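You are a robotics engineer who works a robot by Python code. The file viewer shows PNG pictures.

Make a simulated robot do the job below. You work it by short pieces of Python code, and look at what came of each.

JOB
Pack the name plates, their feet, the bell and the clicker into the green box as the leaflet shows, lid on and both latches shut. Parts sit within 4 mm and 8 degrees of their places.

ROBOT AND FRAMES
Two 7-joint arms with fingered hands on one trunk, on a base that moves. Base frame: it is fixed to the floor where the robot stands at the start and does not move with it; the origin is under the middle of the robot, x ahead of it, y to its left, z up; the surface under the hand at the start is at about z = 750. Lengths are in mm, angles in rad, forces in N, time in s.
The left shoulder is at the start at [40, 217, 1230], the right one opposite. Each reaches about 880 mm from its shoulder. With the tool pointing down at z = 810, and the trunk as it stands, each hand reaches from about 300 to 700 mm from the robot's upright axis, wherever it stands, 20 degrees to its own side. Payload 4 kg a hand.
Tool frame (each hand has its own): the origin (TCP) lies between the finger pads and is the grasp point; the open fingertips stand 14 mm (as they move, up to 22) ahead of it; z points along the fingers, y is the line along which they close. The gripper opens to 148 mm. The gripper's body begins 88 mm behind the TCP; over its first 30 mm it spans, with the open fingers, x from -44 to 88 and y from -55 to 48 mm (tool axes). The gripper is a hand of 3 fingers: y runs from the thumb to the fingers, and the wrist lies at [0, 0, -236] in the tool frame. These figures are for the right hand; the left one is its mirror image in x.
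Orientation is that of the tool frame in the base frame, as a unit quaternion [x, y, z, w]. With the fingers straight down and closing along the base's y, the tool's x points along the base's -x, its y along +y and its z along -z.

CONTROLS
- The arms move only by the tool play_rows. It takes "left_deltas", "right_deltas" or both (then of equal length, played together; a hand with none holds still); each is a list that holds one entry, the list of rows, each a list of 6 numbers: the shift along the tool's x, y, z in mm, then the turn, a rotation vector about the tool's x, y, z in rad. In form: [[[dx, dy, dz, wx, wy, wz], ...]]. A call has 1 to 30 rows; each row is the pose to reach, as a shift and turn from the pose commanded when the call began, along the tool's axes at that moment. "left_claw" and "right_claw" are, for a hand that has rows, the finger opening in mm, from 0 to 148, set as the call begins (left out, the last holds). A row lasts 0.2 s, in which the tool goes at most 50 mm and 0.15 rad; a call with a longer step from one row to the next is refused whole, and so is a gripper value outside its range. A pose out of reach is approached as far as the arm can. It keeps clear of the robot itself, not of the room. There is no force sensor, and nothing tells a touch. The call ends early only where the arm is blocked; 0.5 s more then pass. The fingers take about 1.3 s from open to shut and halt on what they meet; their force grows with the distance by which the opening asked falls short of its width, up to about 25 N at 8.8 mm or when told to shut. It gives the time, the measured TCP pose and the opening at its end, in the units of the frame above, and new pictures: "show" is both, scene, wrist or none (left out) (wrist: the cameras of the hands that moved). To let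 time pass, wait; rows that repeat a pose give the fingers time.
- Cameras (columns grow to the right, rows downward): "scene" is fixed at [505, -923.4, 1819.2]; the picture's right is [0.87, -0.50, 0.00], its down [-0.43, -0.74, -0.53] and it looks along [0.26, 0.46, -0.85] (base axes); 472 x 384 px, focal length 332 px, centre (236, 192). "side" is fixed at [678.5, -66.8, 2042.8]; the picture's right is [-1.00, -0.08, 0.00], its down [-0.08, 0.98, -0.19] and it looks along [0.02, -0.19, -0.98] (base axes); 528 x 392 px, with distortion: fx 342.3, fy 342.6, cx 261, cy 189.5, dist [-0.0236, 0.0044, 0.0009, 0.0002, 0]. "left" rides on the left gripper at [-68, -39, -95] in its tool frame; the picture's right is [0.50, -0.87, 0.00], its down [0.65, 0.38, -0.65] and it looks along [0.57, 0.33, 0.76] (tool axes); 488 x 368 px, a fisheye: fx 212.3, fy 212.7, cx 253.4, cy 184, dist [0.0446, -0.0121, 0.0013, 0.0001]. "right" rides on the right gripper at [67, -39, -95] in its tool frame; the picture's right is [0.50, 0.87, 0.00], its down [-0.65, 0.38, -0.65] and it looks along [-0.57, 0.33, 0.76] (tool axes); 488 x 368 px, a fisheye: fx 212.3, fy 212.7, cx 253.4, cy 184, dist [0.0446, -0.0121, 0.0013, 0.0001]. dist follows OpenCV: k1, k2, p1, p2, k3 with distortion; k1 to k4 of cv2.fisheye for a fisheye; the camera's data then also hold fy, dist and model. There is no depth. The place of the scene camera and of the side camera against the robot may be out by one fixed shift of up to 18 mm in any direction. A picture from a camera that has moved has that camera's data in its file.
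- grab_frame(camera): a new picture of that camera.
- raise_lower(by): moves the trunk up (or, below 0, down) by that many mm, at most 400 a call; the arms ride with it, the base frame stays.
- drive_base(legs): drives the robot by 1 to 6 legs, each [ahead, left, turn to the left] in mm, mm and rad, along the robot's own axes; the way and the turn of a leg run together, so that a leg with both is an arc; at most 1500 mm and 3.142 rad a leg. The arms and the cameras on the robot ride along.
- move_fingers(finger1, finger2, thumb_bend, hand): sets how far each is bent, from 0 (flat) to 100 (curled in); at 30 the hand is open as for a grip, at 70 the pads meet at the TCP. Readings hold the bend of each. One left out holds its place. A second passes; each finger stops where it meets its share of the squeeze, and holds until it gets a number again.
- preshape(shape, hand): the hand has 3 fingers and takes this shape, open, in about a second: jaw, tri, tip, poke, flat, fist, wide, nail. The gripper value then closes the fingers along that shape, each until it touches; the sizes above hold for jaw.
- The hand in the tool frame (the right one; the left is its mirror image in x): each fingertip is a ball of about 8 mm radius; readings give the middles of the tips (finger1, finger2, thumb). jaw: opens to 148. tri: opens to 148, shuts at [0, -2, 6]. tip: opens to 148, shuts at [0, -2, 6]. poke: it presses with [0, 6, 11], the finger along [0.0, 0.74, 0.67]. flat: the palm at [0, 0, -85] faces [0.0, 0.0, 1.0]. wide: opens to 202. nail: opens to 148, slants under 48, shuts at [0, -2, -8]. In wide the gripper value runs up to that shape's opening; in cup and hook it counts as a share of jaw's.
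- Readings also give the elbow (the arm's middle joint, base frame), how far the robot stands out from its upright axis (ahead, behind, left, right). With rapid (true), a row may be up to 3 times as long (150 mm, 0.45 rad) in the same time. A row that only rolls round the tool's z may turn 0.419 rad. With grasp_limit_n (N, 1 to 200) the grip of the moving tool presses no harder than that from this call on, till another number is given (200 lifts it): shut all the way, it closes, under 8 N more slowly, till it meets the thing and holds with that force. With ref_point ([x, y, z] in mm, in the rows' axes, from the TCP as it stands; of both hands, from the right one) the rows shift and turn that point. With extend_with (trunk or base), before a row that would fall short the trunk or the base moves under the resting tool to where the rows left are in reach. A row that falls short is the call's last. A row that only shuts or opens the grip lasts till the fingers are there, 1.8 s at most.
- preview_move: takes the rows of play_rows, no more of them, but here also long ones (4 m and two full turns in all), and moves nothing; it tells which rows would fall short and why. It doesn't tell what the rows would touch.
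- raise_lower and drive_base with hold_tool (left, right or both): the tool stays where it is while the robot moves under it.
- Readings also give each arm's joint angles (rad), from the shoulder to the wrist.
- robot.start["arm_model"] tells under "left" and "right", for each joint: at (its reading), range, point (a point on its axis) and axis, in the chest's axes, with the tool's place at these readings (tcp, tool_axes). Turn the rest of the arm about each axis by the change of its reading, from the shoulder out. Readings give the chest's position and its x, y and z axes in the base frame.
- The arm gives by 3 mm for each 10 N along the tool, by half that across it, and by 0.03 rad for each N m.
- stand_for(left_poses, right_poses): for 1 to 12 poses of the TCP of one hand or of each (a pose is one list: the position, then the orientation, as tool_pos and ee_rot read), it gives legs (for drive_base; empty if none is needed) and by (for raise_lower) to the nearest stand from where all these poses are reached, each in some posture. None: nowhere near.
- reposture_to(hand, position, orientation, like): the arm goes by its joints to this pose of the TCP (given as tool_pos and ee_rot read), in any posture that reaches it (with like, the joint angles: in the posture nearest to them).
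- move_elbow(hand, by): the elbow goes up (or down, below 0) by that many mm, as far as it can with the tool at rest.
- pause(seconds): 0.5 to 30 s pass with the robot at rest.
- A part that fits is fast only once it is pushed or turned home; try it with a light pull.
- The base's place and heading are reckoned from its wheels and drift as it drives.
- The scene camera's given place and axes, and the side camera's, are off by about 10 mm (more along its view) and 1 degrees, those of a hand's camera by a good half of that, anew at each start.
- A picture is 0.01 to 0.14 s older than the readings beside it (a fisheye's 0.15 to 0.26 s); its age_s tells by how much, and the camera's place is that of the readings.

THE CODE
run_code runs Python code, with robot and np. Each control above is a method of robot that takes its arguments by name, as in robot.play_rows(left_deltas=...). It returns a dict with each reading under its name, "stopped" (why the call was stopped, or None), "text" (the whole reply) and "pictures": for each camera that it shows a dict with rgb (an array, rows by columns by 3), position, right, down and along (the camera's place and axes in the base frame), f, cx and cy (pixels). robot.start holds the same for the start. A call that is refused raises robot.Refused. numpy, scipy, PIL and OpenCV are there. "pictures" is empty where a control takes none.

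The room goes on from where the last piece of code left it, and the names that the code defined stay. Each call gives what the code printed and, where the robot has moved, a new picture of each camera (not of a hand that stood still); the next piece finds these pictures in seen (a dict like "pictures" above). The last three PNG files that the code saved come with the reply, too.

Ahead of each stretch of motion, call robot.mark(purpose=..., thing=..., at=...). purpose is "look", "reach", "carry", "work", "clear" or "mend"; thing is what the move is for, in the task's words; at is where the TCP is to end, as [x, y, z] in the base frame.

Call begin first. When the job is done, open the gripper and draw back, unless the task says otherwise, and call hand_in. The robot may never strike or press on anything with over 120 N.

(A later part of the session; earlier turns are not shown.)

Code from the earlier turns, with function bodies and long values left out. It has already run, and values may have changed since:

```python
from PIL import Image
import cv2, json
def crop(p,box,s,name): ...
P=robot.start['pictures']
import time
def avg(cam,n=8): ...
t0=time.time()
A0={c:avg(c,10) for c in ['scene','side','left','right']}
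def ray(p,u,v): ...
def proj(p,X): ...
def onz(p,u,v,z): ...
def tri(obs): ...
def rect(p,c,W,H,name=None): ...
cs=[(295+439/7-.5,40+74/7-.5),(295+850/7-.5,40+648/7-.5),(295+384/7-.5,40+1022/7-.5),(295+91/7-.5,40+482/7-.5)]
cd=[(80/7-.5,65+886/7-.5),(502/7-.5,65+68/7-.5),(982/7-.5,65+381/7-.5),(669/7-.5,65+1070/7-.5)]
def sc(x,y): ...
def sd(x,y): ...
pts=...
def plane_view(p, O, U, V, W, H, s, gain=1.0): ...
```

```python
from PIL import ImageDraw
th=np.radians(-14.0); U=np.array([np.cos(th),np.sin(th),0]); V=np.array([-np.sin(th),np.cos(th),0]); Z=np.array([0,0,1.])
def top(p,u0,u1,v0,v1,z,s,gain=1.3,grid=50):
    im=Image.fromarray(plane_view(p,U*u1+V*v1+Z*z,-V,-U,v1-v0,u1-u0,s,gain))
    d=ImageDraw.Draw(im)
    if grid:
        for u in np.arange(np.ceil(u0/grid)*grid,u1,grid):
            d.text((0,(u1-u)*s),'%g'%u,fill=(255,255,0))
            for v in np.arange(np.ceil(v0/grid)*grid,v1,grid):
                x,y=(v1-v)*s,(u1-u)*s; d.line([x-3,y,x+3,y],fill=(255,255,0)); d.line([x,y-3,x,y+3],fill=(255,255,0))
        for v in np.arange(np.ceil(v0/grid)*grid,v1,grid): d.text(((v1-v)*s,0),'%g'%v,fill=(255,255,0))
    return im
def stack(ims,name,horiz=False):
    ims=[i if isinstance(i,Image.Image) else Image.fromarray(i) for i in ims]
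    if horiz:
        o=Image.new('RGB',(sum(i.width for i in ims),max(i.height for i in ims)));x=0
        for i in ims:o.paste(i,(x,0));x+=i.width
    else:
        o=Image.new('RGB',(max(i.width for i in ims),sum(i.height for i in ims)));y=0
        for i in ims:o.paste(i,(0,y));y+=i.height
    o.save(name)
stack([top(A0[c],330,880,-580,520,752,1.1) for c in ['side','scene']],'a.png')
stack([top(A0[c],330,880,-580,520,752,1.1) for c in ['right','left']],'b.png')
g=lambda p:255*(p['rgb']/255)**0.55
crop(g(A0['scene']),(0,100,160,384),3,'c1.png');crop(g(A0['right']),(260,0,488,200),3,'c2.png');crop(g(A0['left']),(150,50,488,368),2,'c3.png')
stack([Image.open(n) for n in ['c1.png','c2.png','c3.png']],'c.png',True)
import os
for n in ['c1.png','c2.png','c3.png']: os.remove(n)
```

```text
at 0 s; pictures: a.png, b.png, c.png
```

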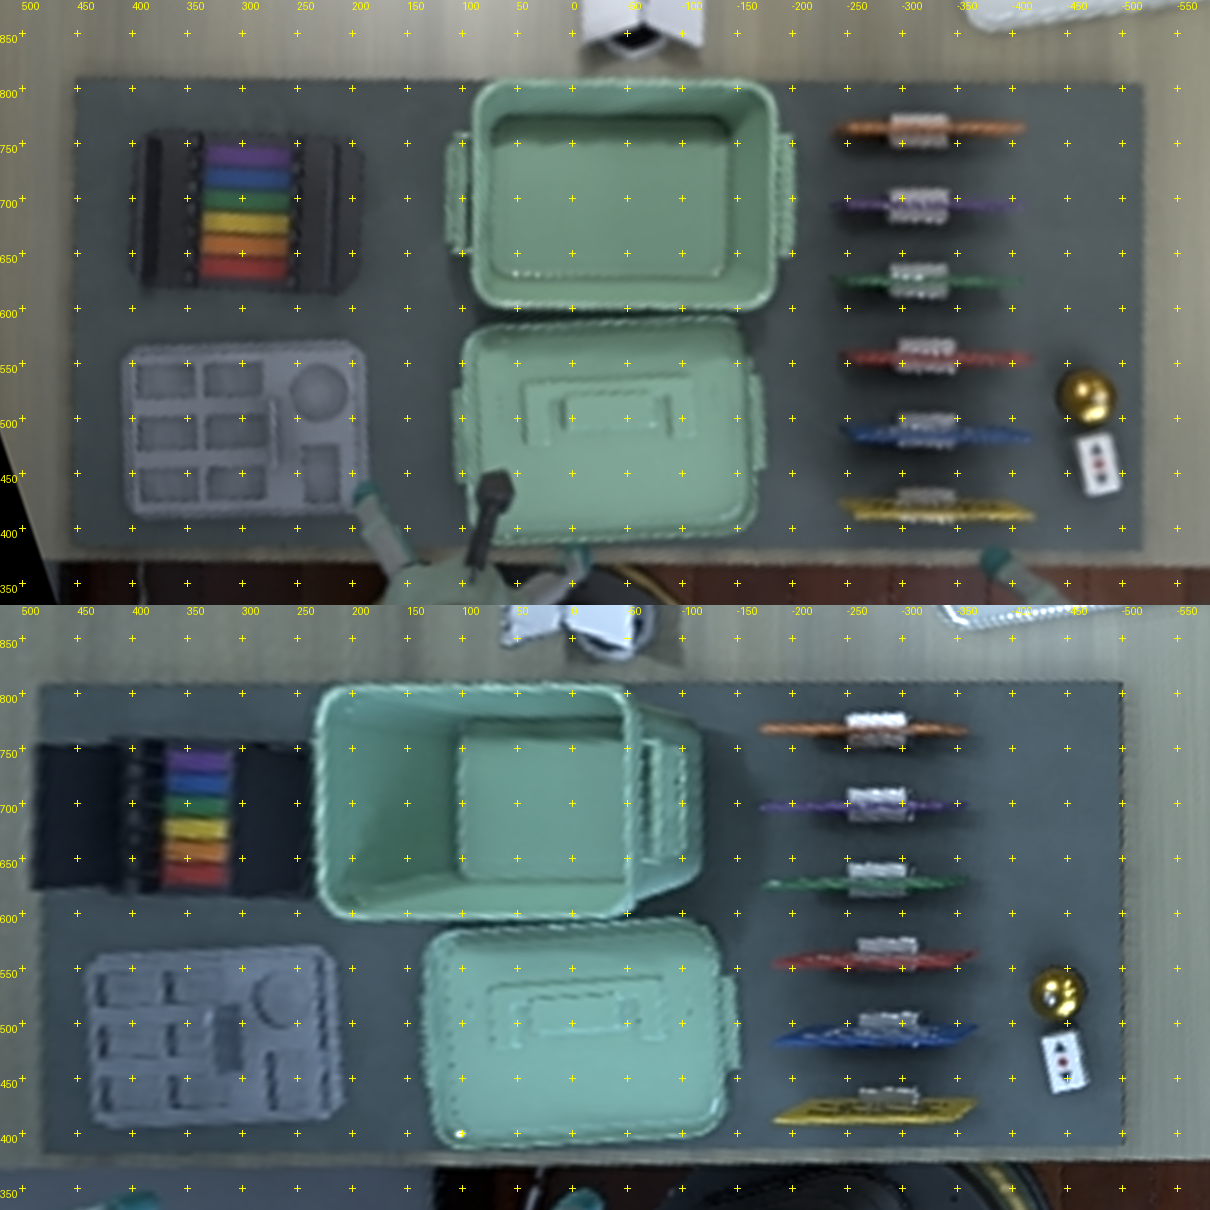

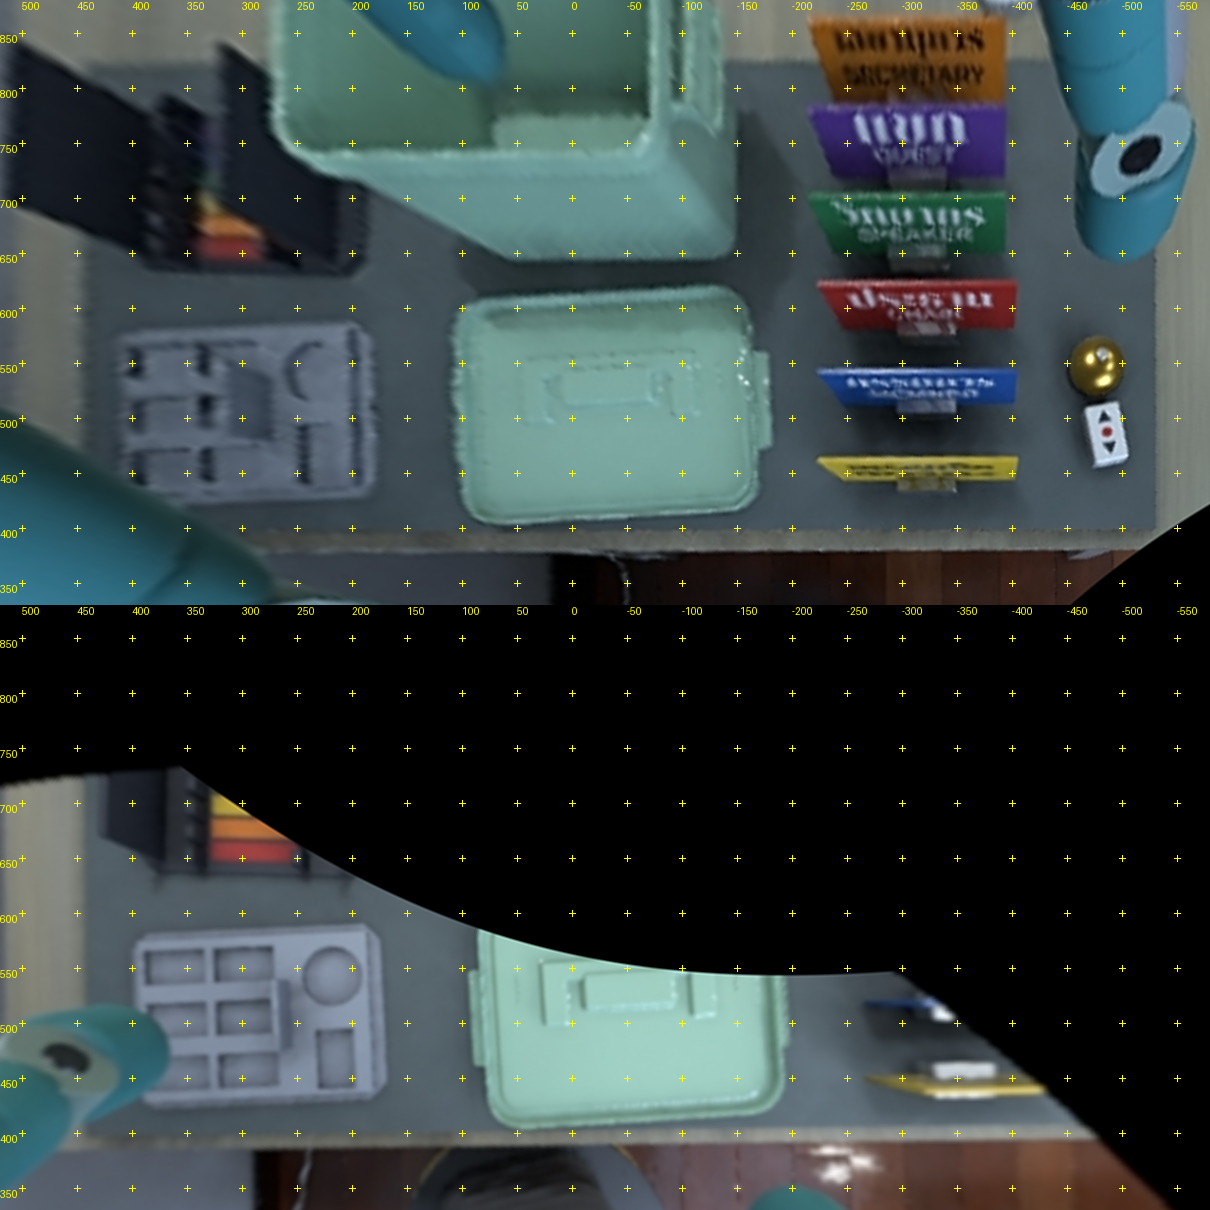

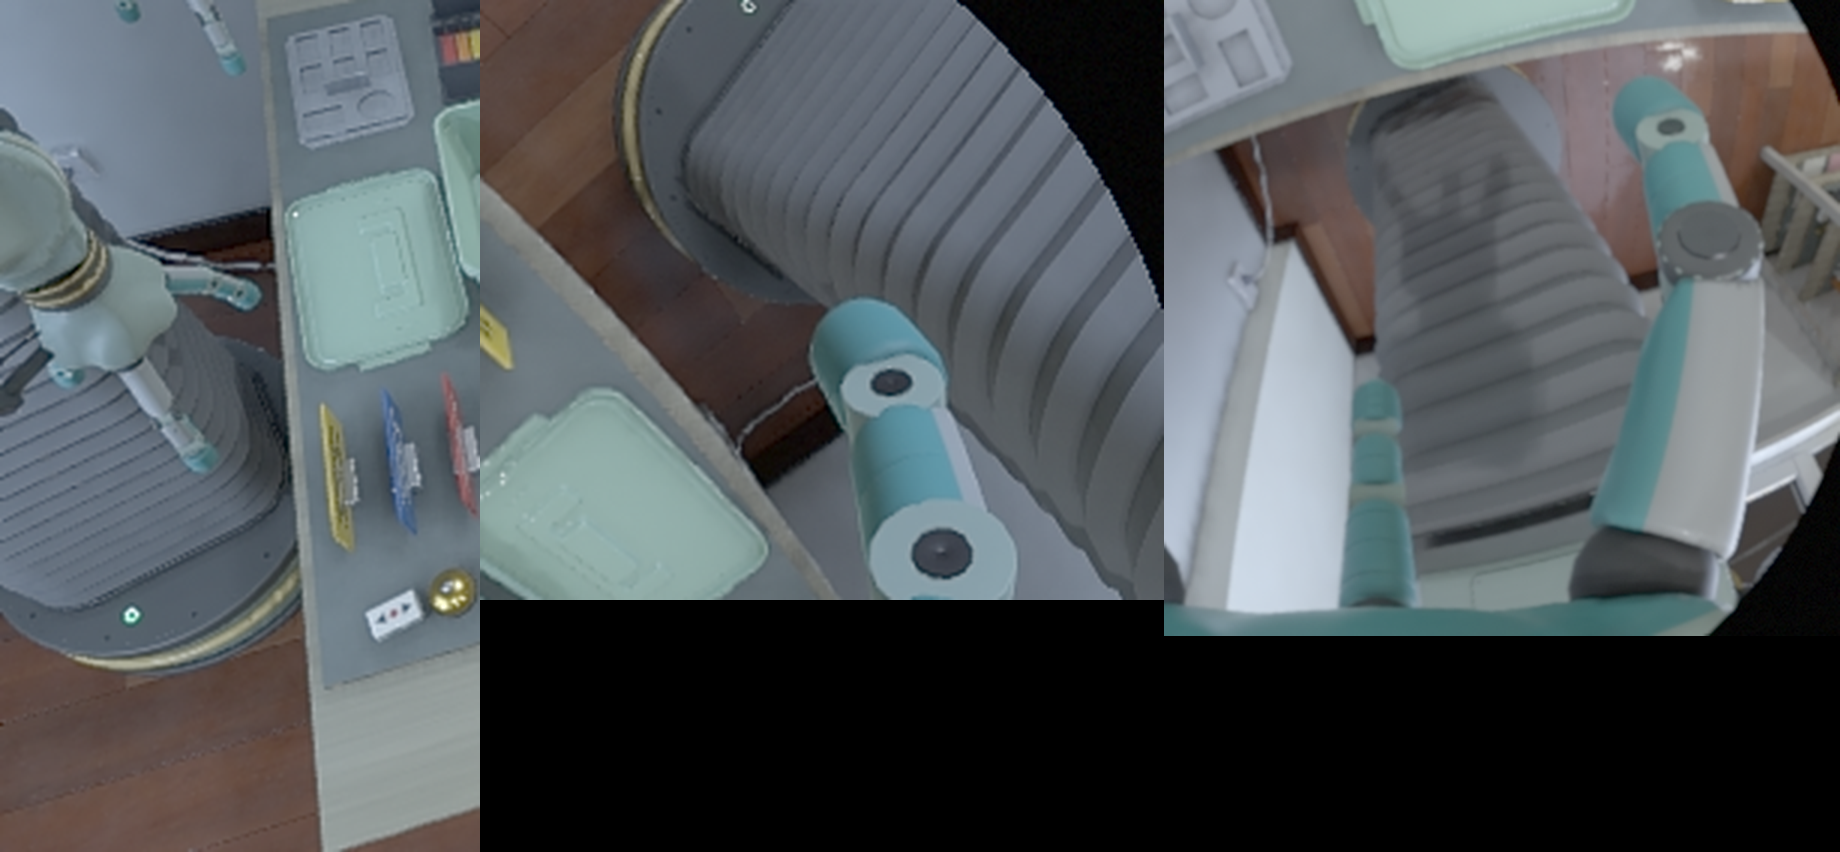

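```python
R_=A0['right']
for x,y in [(690,175),(700,210),(760,262),(830,305),(960,430),(1040,525),(1110,595)]:
    u,v=260+(x-480)/3-.5,y/3-.5
    d=ray(R_,u,v);o=R_['position']
    print((x,y),[np.round(o+d*(yy-o[1])/d[1]) for yy in (-110,0,110)])
from scipy.spatial.transform import Rotation as Rot, Slerp
from scipy.optimize import least_squares
AM=robot.start['arm_model']
def fk(hand,q):
    m=AM[hand];R=np.eye(3);t=np.zeros(3);pts=[]
    for i in range(7):
        a=np.array(m['axis'][i]);a=a/np.linalg.norm(a);p=np.array(m['point'][i])
        pts.append(R@p+t)
        Ri=Rot.from_rotvec(a*(q[i]-m['at'][i])).as_matrix()
        t=R@(p-Ri@p)+t;R=R@Ri
    return R@np.array(m['tcp'])+t,R@np.array(m['tool_axes']).T,np.array(pts)
for h in ['left','right']:
    p,R,pts=fk(h,AM[h]['at']);print(h,p,np.linalg.norm(pts[3]-pts[1]),np.linalg.norm(pts[5]-pts[3]),np.linalg.norm(pts[5]-p))
def Rdown(yaw):
    # yaw: 0 => tool y along table V (left), tool x along -U ; positive yaw = counter-clockwise seen from above
    R0=np.array([-U,V,-Z]).T
    return Rot.from_rotvec(Z*np.radians(yaw)).as_matrix()@R0
def W(u,v,z): return U*u+V*v+Z*z
def Tb(X): X=np.asarray(X,float); return np.stack([X@U,X@V,X@Z],-1)
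def pose(u,v,z,yaw): return list(W(u,v,z))+list(Rot.from_matrix(Rdown(yaw)).as_quat())
print(robot.stand_for(left_poses=[pose(705,370,850,0),pose(715,55,960,0),pose(715,55,850,0),pose(510,290,800,0)],right_poses=[pose(775,-305,810,90),pose(765,-25,820,90),pose(765,-25,980,90),pose(440,-310,810,90),pose(480,-480,770,0)])['text'])
crop(g(A0['side']),(300,200,528,392),5,'a.png')
crop(g(A0['side']),(350,50,528,200),6,'b.png')
crop(g(A0['scene']),(0,0,130,280),4,'c.png')
```

```text
(690, 175) [array([ 164., -110.,  205.]), array([ 139.,    0., -106.]), array([ 114.,  110., -417.])]
(700, 210) [array([ 203., -110.,  321.]), array([191.,   0.,  47.]), array([ 178.,  110., -227.])]
(760, 262) [array([ 216., -110.,  545.]), array([208.,   0., 341.]), array([199., 110., 138.])]
(830, 305) [array([ 210., -110.,  693.]), array([199.,   0., 536.]), array([188., 110., 380.])]
(960, 430) [array([ 217., -110.,  893.]), array([209.,   0., 800.]), array([201., 110., 707.])]
(1040, 525) [array([ 222., -110.,  984.]), array([215.,   0., 919.]), array([208., 110., 855.])]
(1110, 595) [array([ 217., -110., 1043.]), array([208.,   0., 997.]), array([200., 110., 952.])]
left [ 444.3  -18.3 -139.2] 366.5220730051602 279.324488722346 235.60647274639973
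right [ 302.4 -414.  -132.4] 366.4982537475451 279.46294924372353 235.70468811629522
legs: [[150.0, 0.0, 0.0], [0.0, 0.0, -0.262]]
by: -100.0
at 0 s; pictures: scene, side, a.png, b.png, c.png
```

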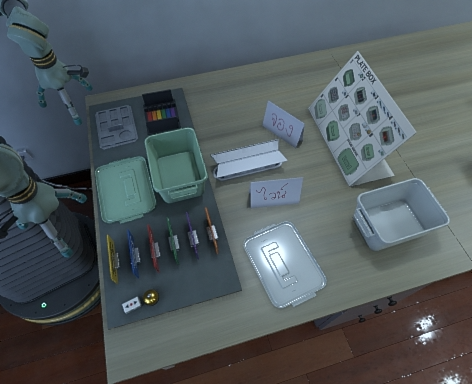

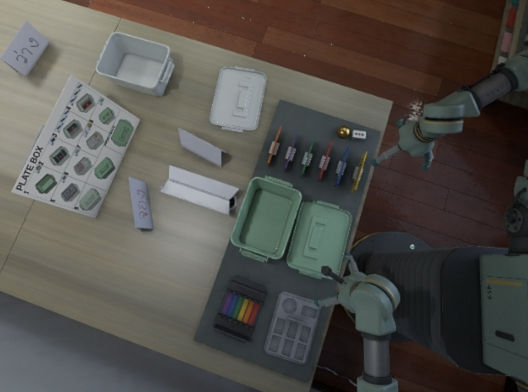

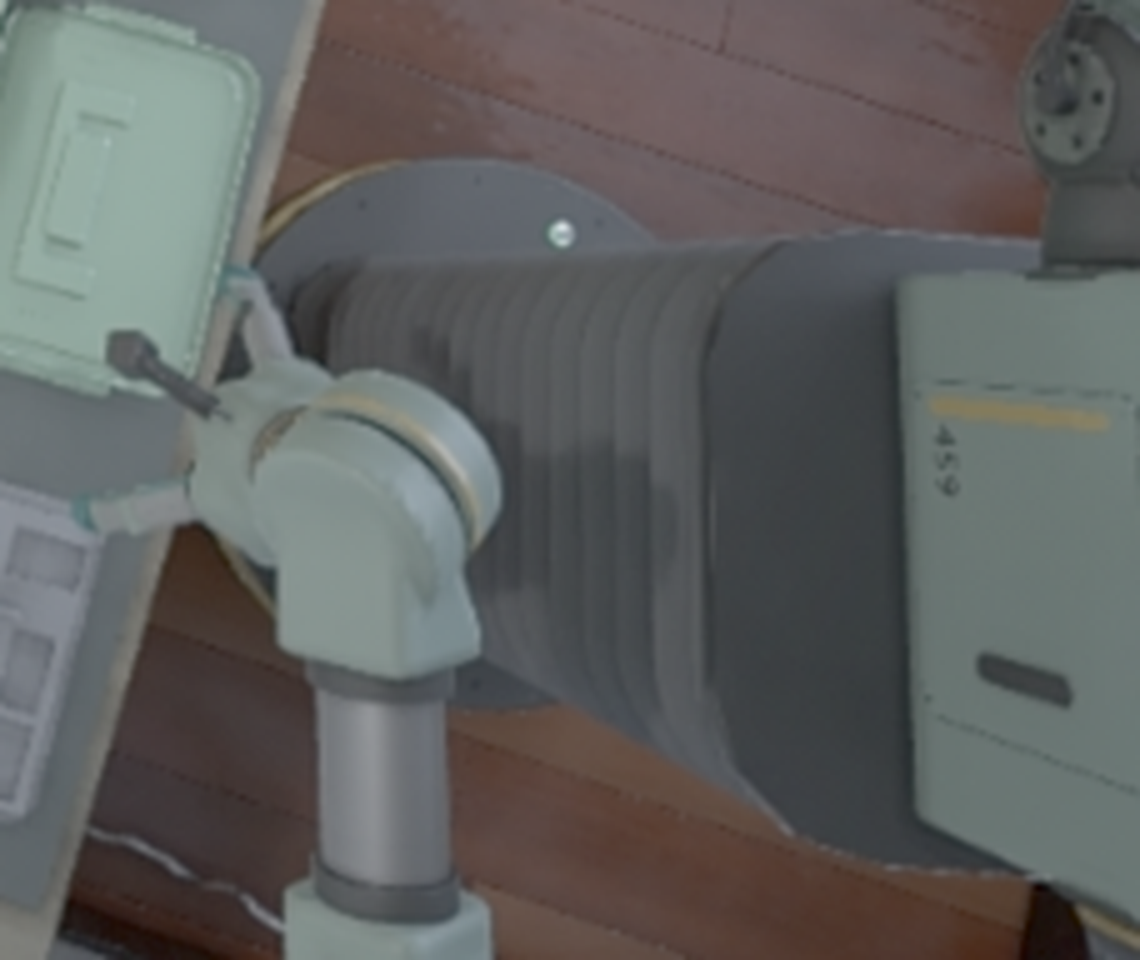

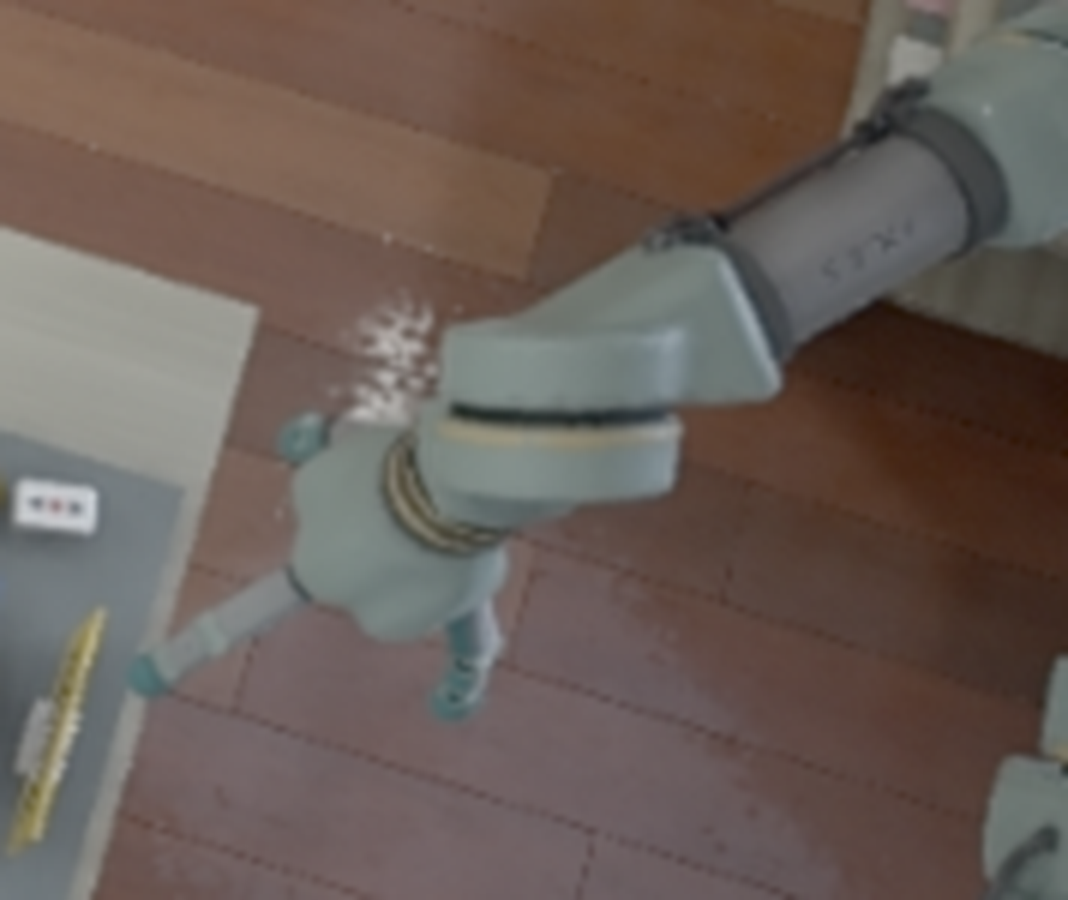

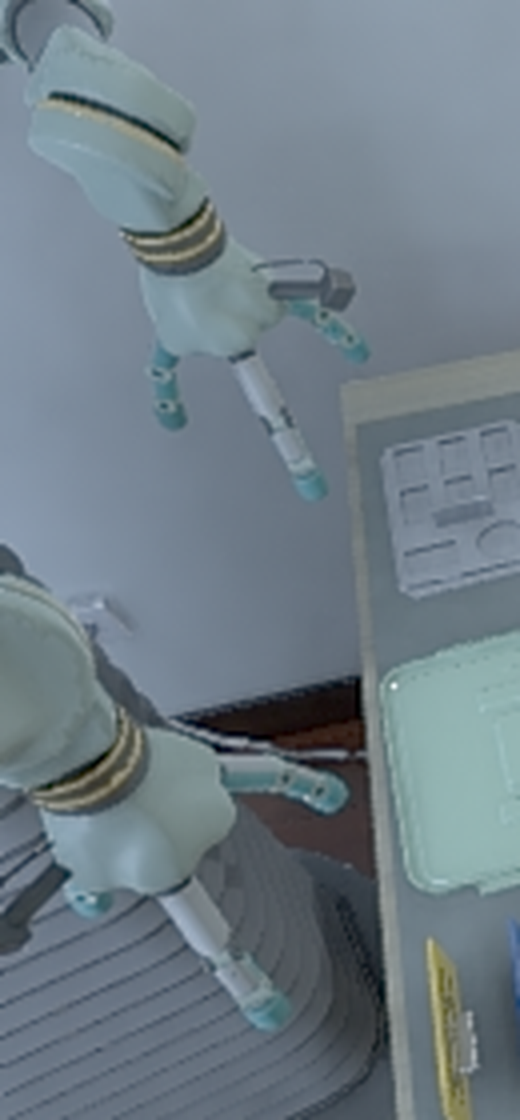

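```python
S_=A0['scene']
for x,y in [(240,735),(350,712)]: print('floor/wall',Tb(onz(S_,x/4-.5,y/4-.5,0)).round())
for x,y in [(86,95),(250,63),(470,29)]: print('table left edge',Tb(onz(S_,x,y,752)).round())
L_=A0['left']
for x,y in [(1270,215),(1245,175),(1370,335)]: print('L floor',Tb(onz(L_,150+(x-1164)/2,50+y/2,0)).round())
# table near edge from left and right camera
for p,L in [(L_,[(50+400/3.5,455/3.5),(50+700/3.5,333/3.5),(50+1000/3.5,265/3.5),(50+1400/3.5,229/3.5)]),(R_,[(120+535/5.5,20+8/5.5),(120+780/5.5,20+232/5.5),(120+985/5.5,20+447/5.5),(180+1135/5.5,110+545/5.5)])]:
    print([Tb(onz(p,a,b,750)).round() for a,b in L])
```

```text
floor/wall [-71. 689.   0.]
floor/wall [105. 686.   0.]
table left edge [374. 555. 752.]
table left edge [1169.  565.  752.]
table left edge [2401.  509.  752.]
L floor [-138.  608.    0.]
L floor [ 28. 625.   0.]
L floor [-821.  454.    0.]
[array([380., 322., 750.]), array([396., 109., 750.]), array([396., -73., 750.]), array([ 395., -391.,  750.])]
[array([ 380., -445.,  750.]), array([ 382., -328.,  750.]), array([ 383., -214.,  750.]), array([378., 293., 750.])]
at 0 s; pictures: none, as the robot has not moved
```

```python
robot.mark(purpose="reach",thing="rack",at=[float(x) for x in W(595,20,1085)])
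r=robot.drive_base(legs=[[146,20,-0.253]])
print(r['text'])
ST=r
```

```text
t: 2.4
left_tool_pos: [579.9, -131.5, 1086.4]
left_ee_rot: [0.125, 0.992, 0.0, 0.0]
left_opening: 147.9
left_shape: jaw
left_bend: [30.0, 30.0, 30.0]
left_fingertips: [[-71.7, 40.3, 6.4], [70.8, 41.4, 6.1], [0.0, -81.7, 6.4]]
left_joint angles: [1.763, 0.183, -1.522, 1.669, -2.04, 2.002, -0.737]
left_elbow: [593.1, 148.2, 1298.9]
right_tool_pos: [344.3, -478.4, 1093.4]
right_ee_rot: [0.126, 0.992, 0.0, 0.0]
right_opening: 148.0
right_shape: jaw
right_bend: [30.0, 30.0, 30.0]
right_fingertips: [[70.9, 41.4, 6.1], [-71.0, 40.7, 5.6], [-0.5, -81.8, 6.4]]
right_joint angles: [0.031, 2.044, -0.031, 2.225, -1.634, 1.534, 1.705]
right_elbow: [77.4, -539.1, 1395.5]
trunk travel left (down, up): [-400.0, 106.0]
robot x, y, heading: [148.8, 1.3, -0.254]
stands out: [546.0, 276.0, 306.0, 625.0]
chest position: [151.3, -0.4, 1229.4]
chest axes: [[0.9684, -0.2495, -0.0029], [0.2496, 0.9684, 0.0018], [0.0024, -0.0025, 1.0]]
at 2 s; pictures: scene, right, left, side
```

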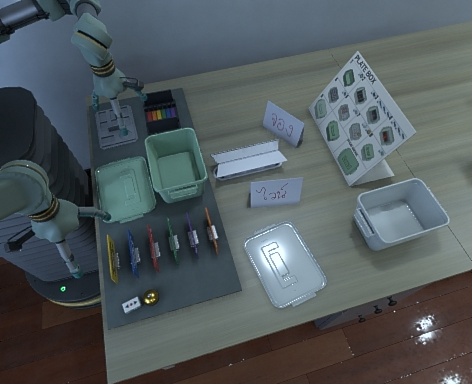

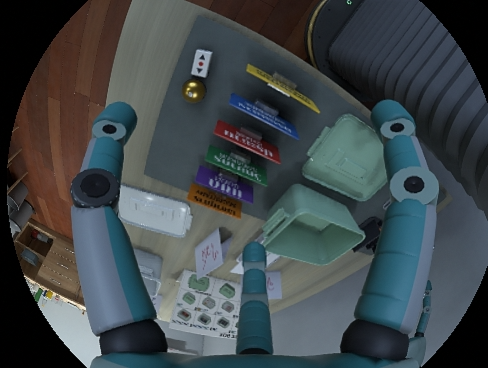

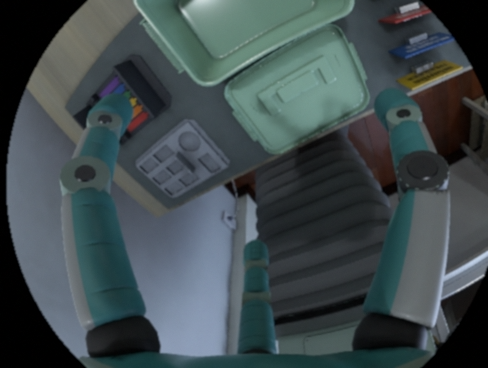

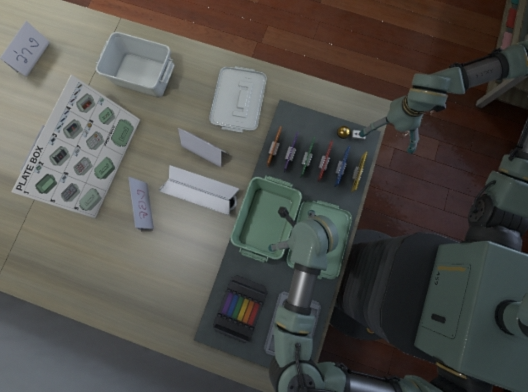

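```python
VIEWS=[]
def snap(cam,n=5,tag=''):
    fr=[robot.grab_frame(camera=cam) for i in range(n)]
    p=dict(fr[-1]['pictures'][cam]); p['rgb']=np.mean([f['pictures'][cam]['rgb'].astype(np.float32) for f in fr],0)
    p['cam']=cam;p['tag']=tag;p['st']={k:v for k,v in fr[-1].items() if k not in('pictures',)}
    p['id']=len(VIEWS);VIEWS.append(p);return p
A1={c:snap(c,8,'after drive') for c in ['left','right','scene','side']}
print(A1['left']['st'])
def gam(p,gm=0.7,gain=1.0): 
    im=p['rgb'] if isinstance(p,dict) else p
    return np.clip(255*(np.asarray(im,float)/255*gain)**gm,0,255)
crop(gam(A1['left'],.55,1.2),(55,45,240,210),6,'a.png')
crop(gam(A1['left'],.9,1.1),(125,0,385,165),5,'b.png')
crop(gam(A1['right'],.8,1.1),(240,100,400,280),6,'c.png')
```

```text
{'stopped': None, 'text': 'taken', 'taken': ''}
at 2 s; pictures: a.png, b.png, c.png
```

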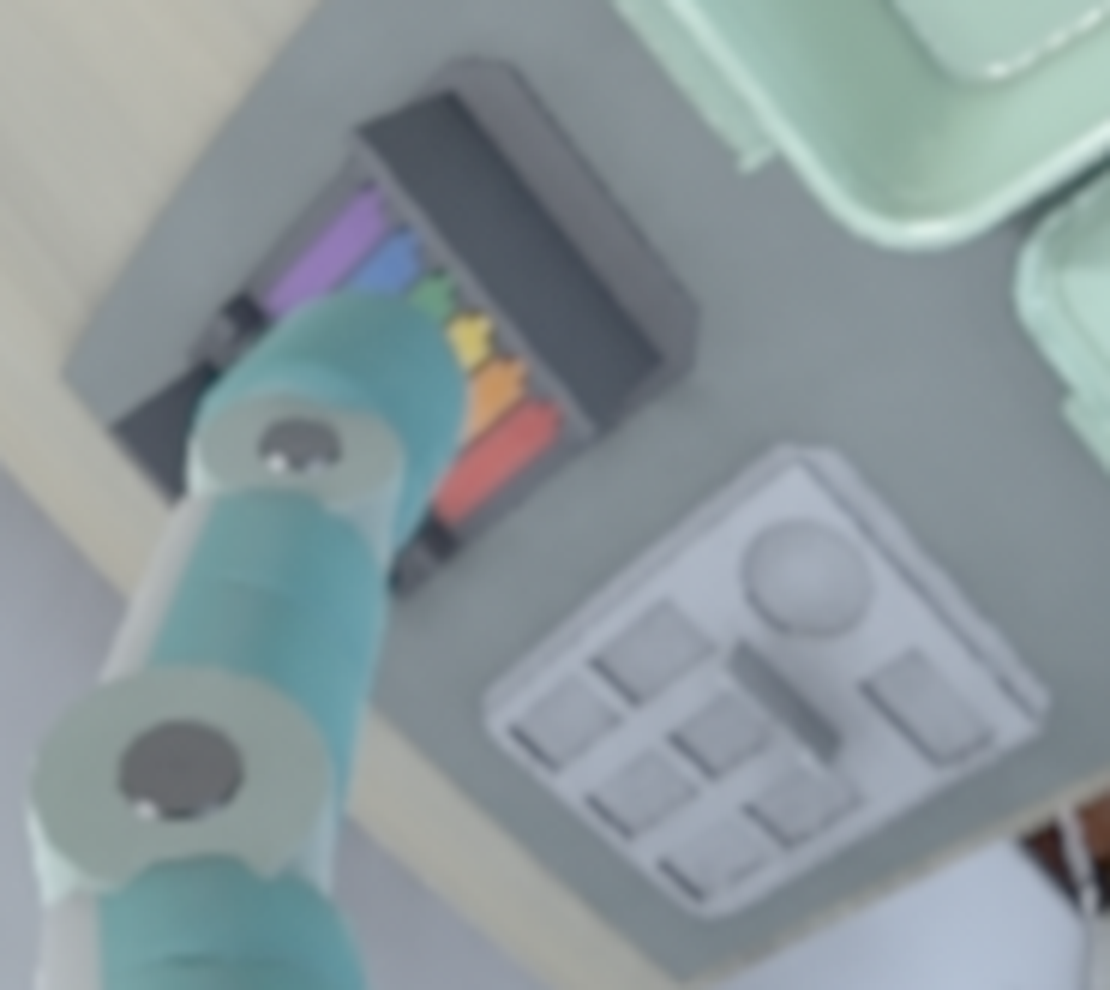

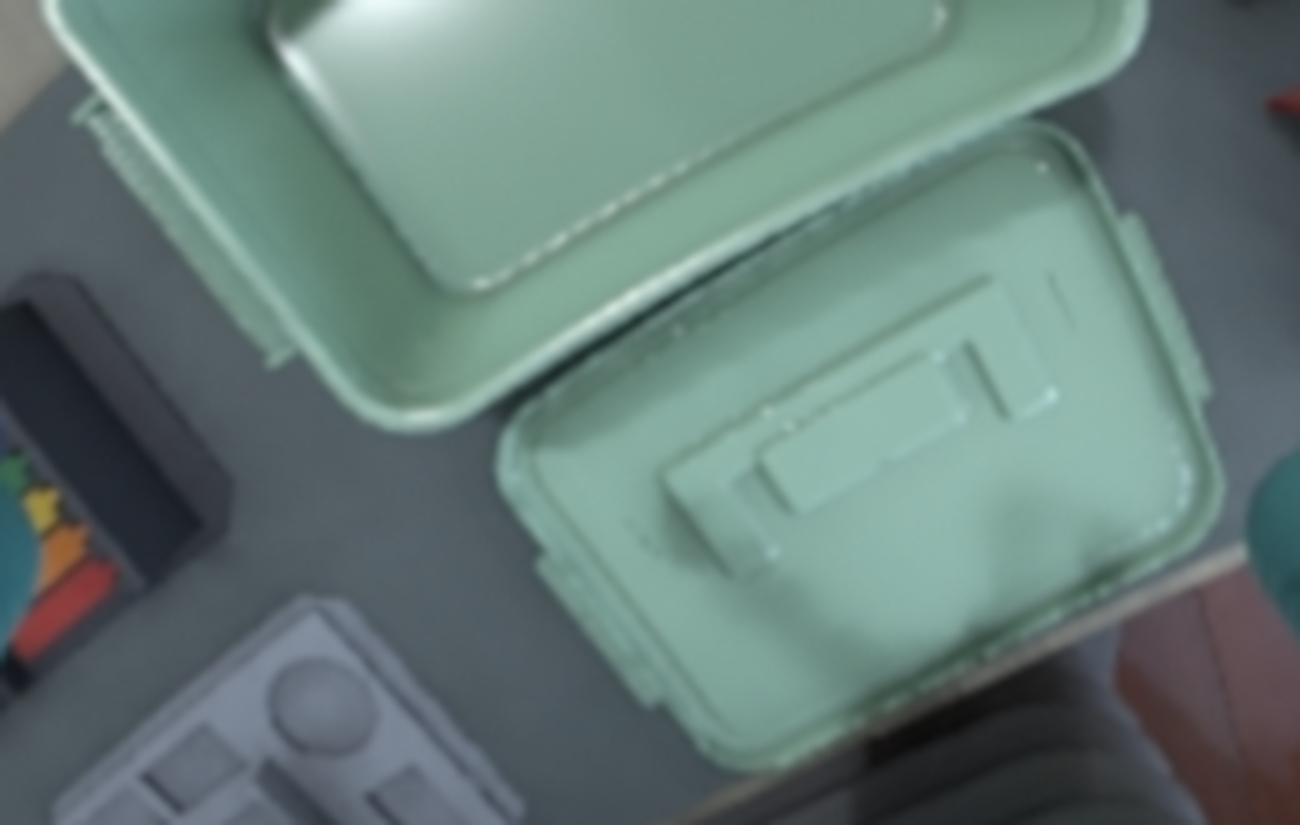

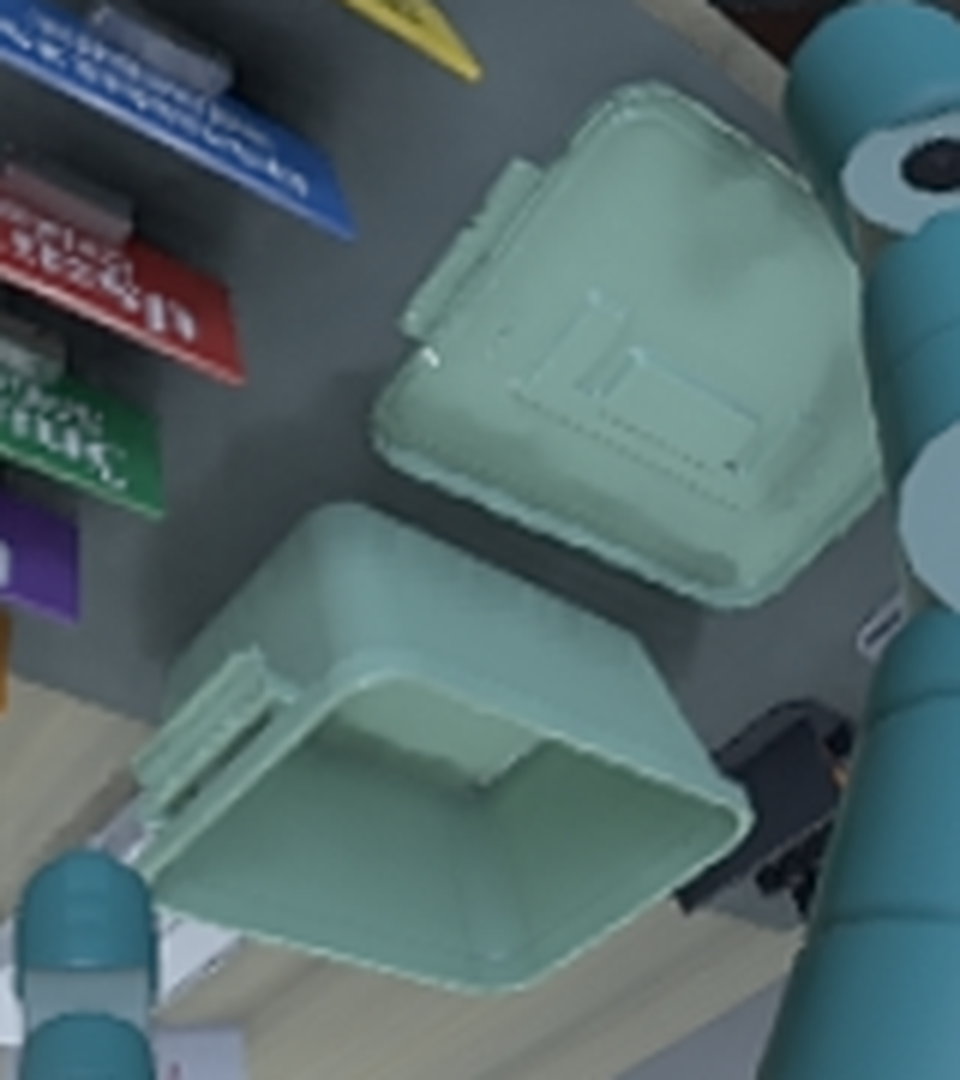

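```python
def zoom(p,box,s,gm=0.7,gain=1.1,marks=None,lines=None,tick=10):
    x0,y0,x1,y1=box
    M=np.array([[1/s,0,x0],[0,1/s,y0]])
    im=cv2.warpAffine(p['rgb'].astype(np.float32),M,(int((x1-x0)*s),int((y1-y0)*s)),flags=cv2.INTER_CUBIC|cv2.WARP_INVERSE_MAP)
    im=Image.fromarray(gam(np.clip(im,0,255),gm,gain).astype(np.uint8)); d=ImageDraw.Draw(im)
    for L in (lines or []):
        q=(proj(p,np.array(L))-[x0,y0])*s; d.line([tuple(a) for a in q],fill=(255,0,0),width=1)
    for X in (marks if marks is not None else []):
        a,b=(proj(p,X)-[x0,y0])*s; d.ellipse([a-2,b-2,a+2,b+2],fill=(255,0,255))
    return im
# pixel (i,j) of a zoom is (x0+i/s, y0+j/s)
stack([zoom(A1['scene'],(130,80,210,170),10,.5,1.3),zoom(A1['side'],(205,265,280,355),10,.5,1.3)],'a.png',True)
stack([zoom(A0['right'],(280,220,360,290),10,.5,1.3),zoom(A0['left'],(55,0,135,70),10,.5,1.3)],'b.png',True)
stack([zoom(A1['scene'],(135,120,220,215),9,.8,1.2),zoom(A1['side'],(222,168,312,268),9,.8,1.2)],'c.png',True)
```

```text
at 2 s; pictures: a.png, b.png, c.png
```

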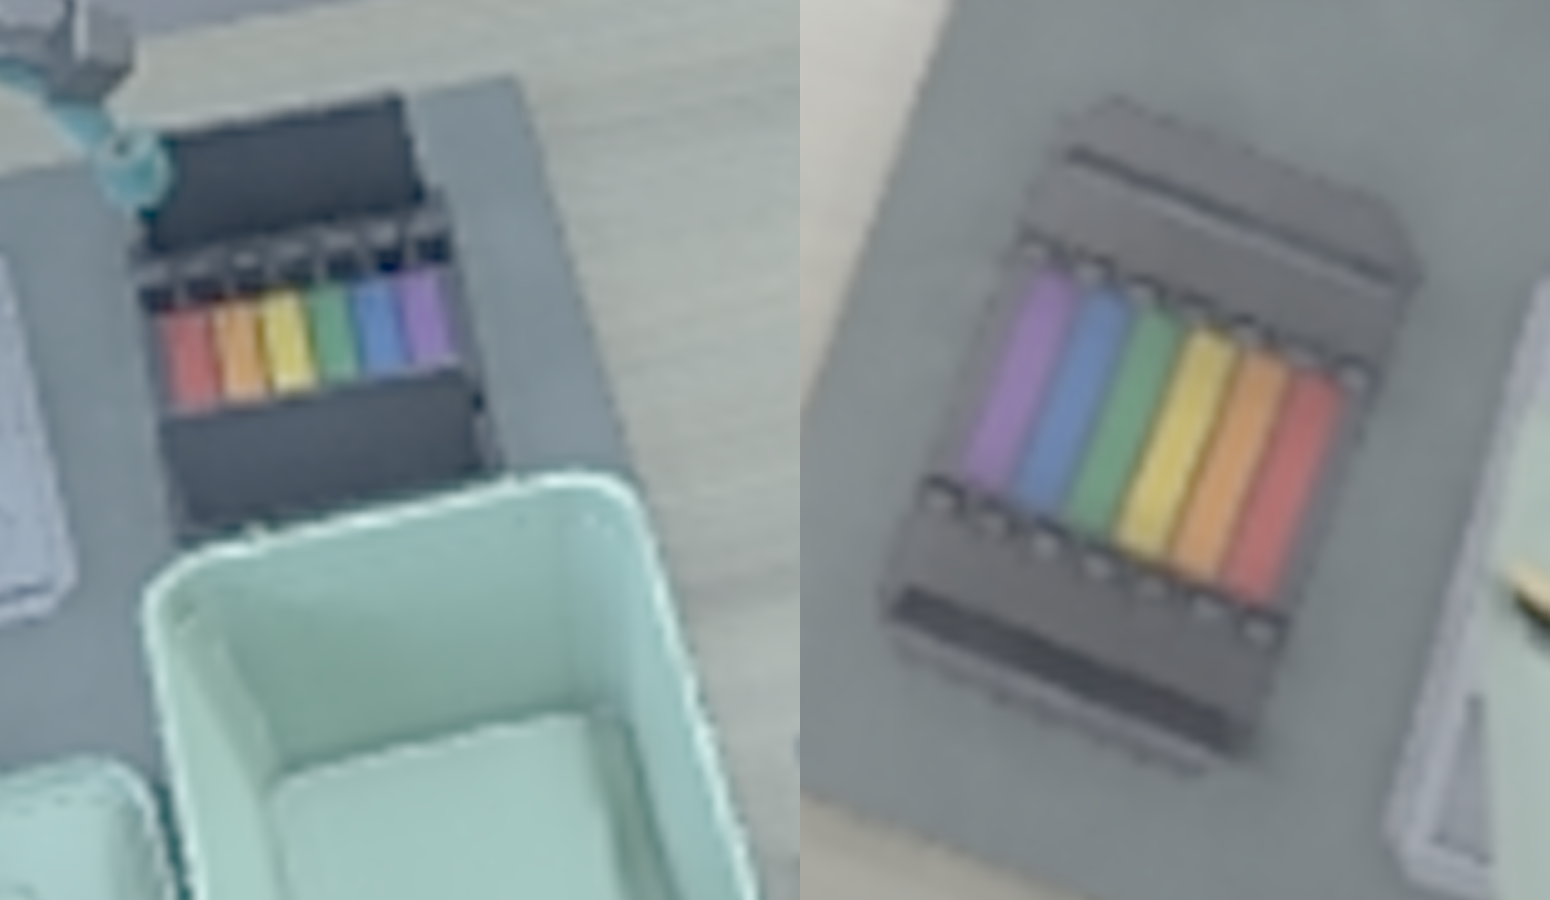

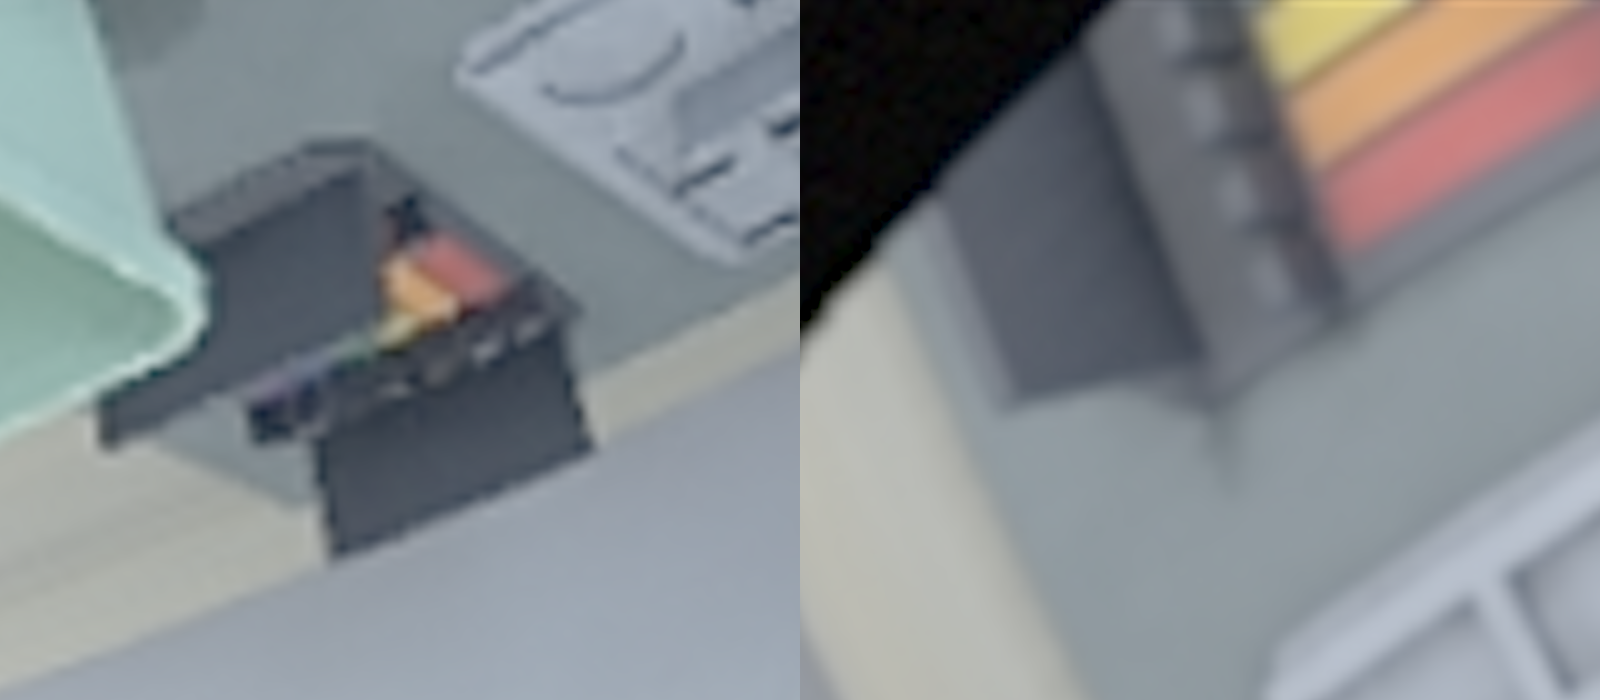

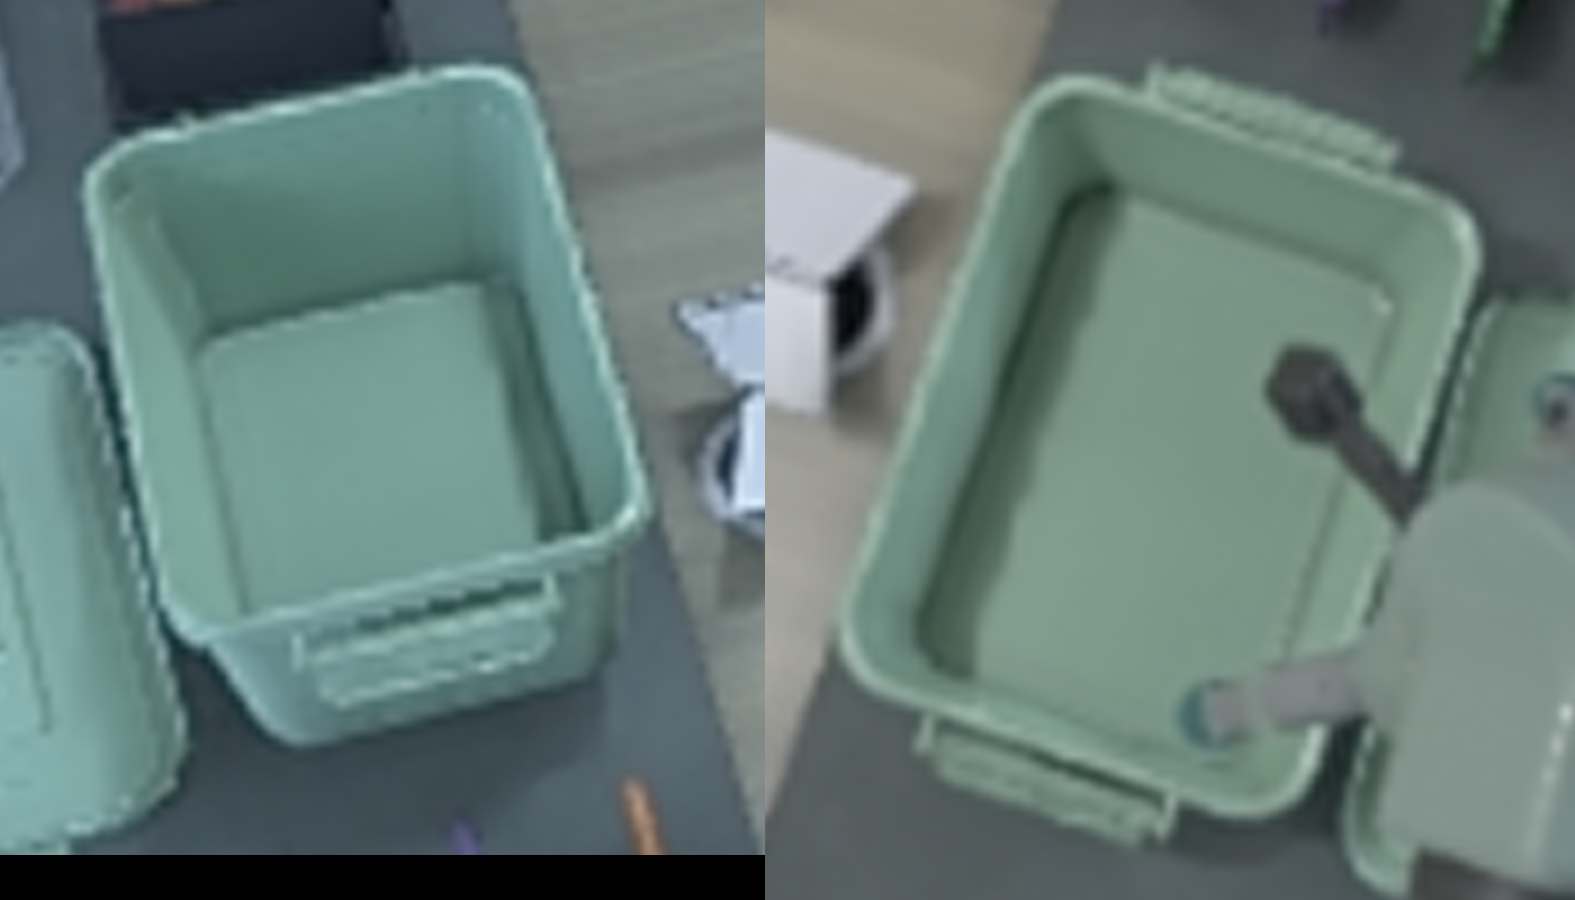

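```python
stack([zoom(A1['right'],(135,0,330,230),5.5,.7,1.2)],'a.png')
stack([zoom(A1['left'],(350,0,488,110),7,.7,1.2),zoom(A0['left'],(380,0,488,70),7,.7,1.2)],'b.png')
stack([zoom(A1['scene'],(95,195,250,335),6,.7,1.2),zoom(A1['side'],(255,90,390,200),6.5,.7,1.2)],'c.png',True)
```

```text
at 2 s; pictures: a.png, b.png, c.png
```

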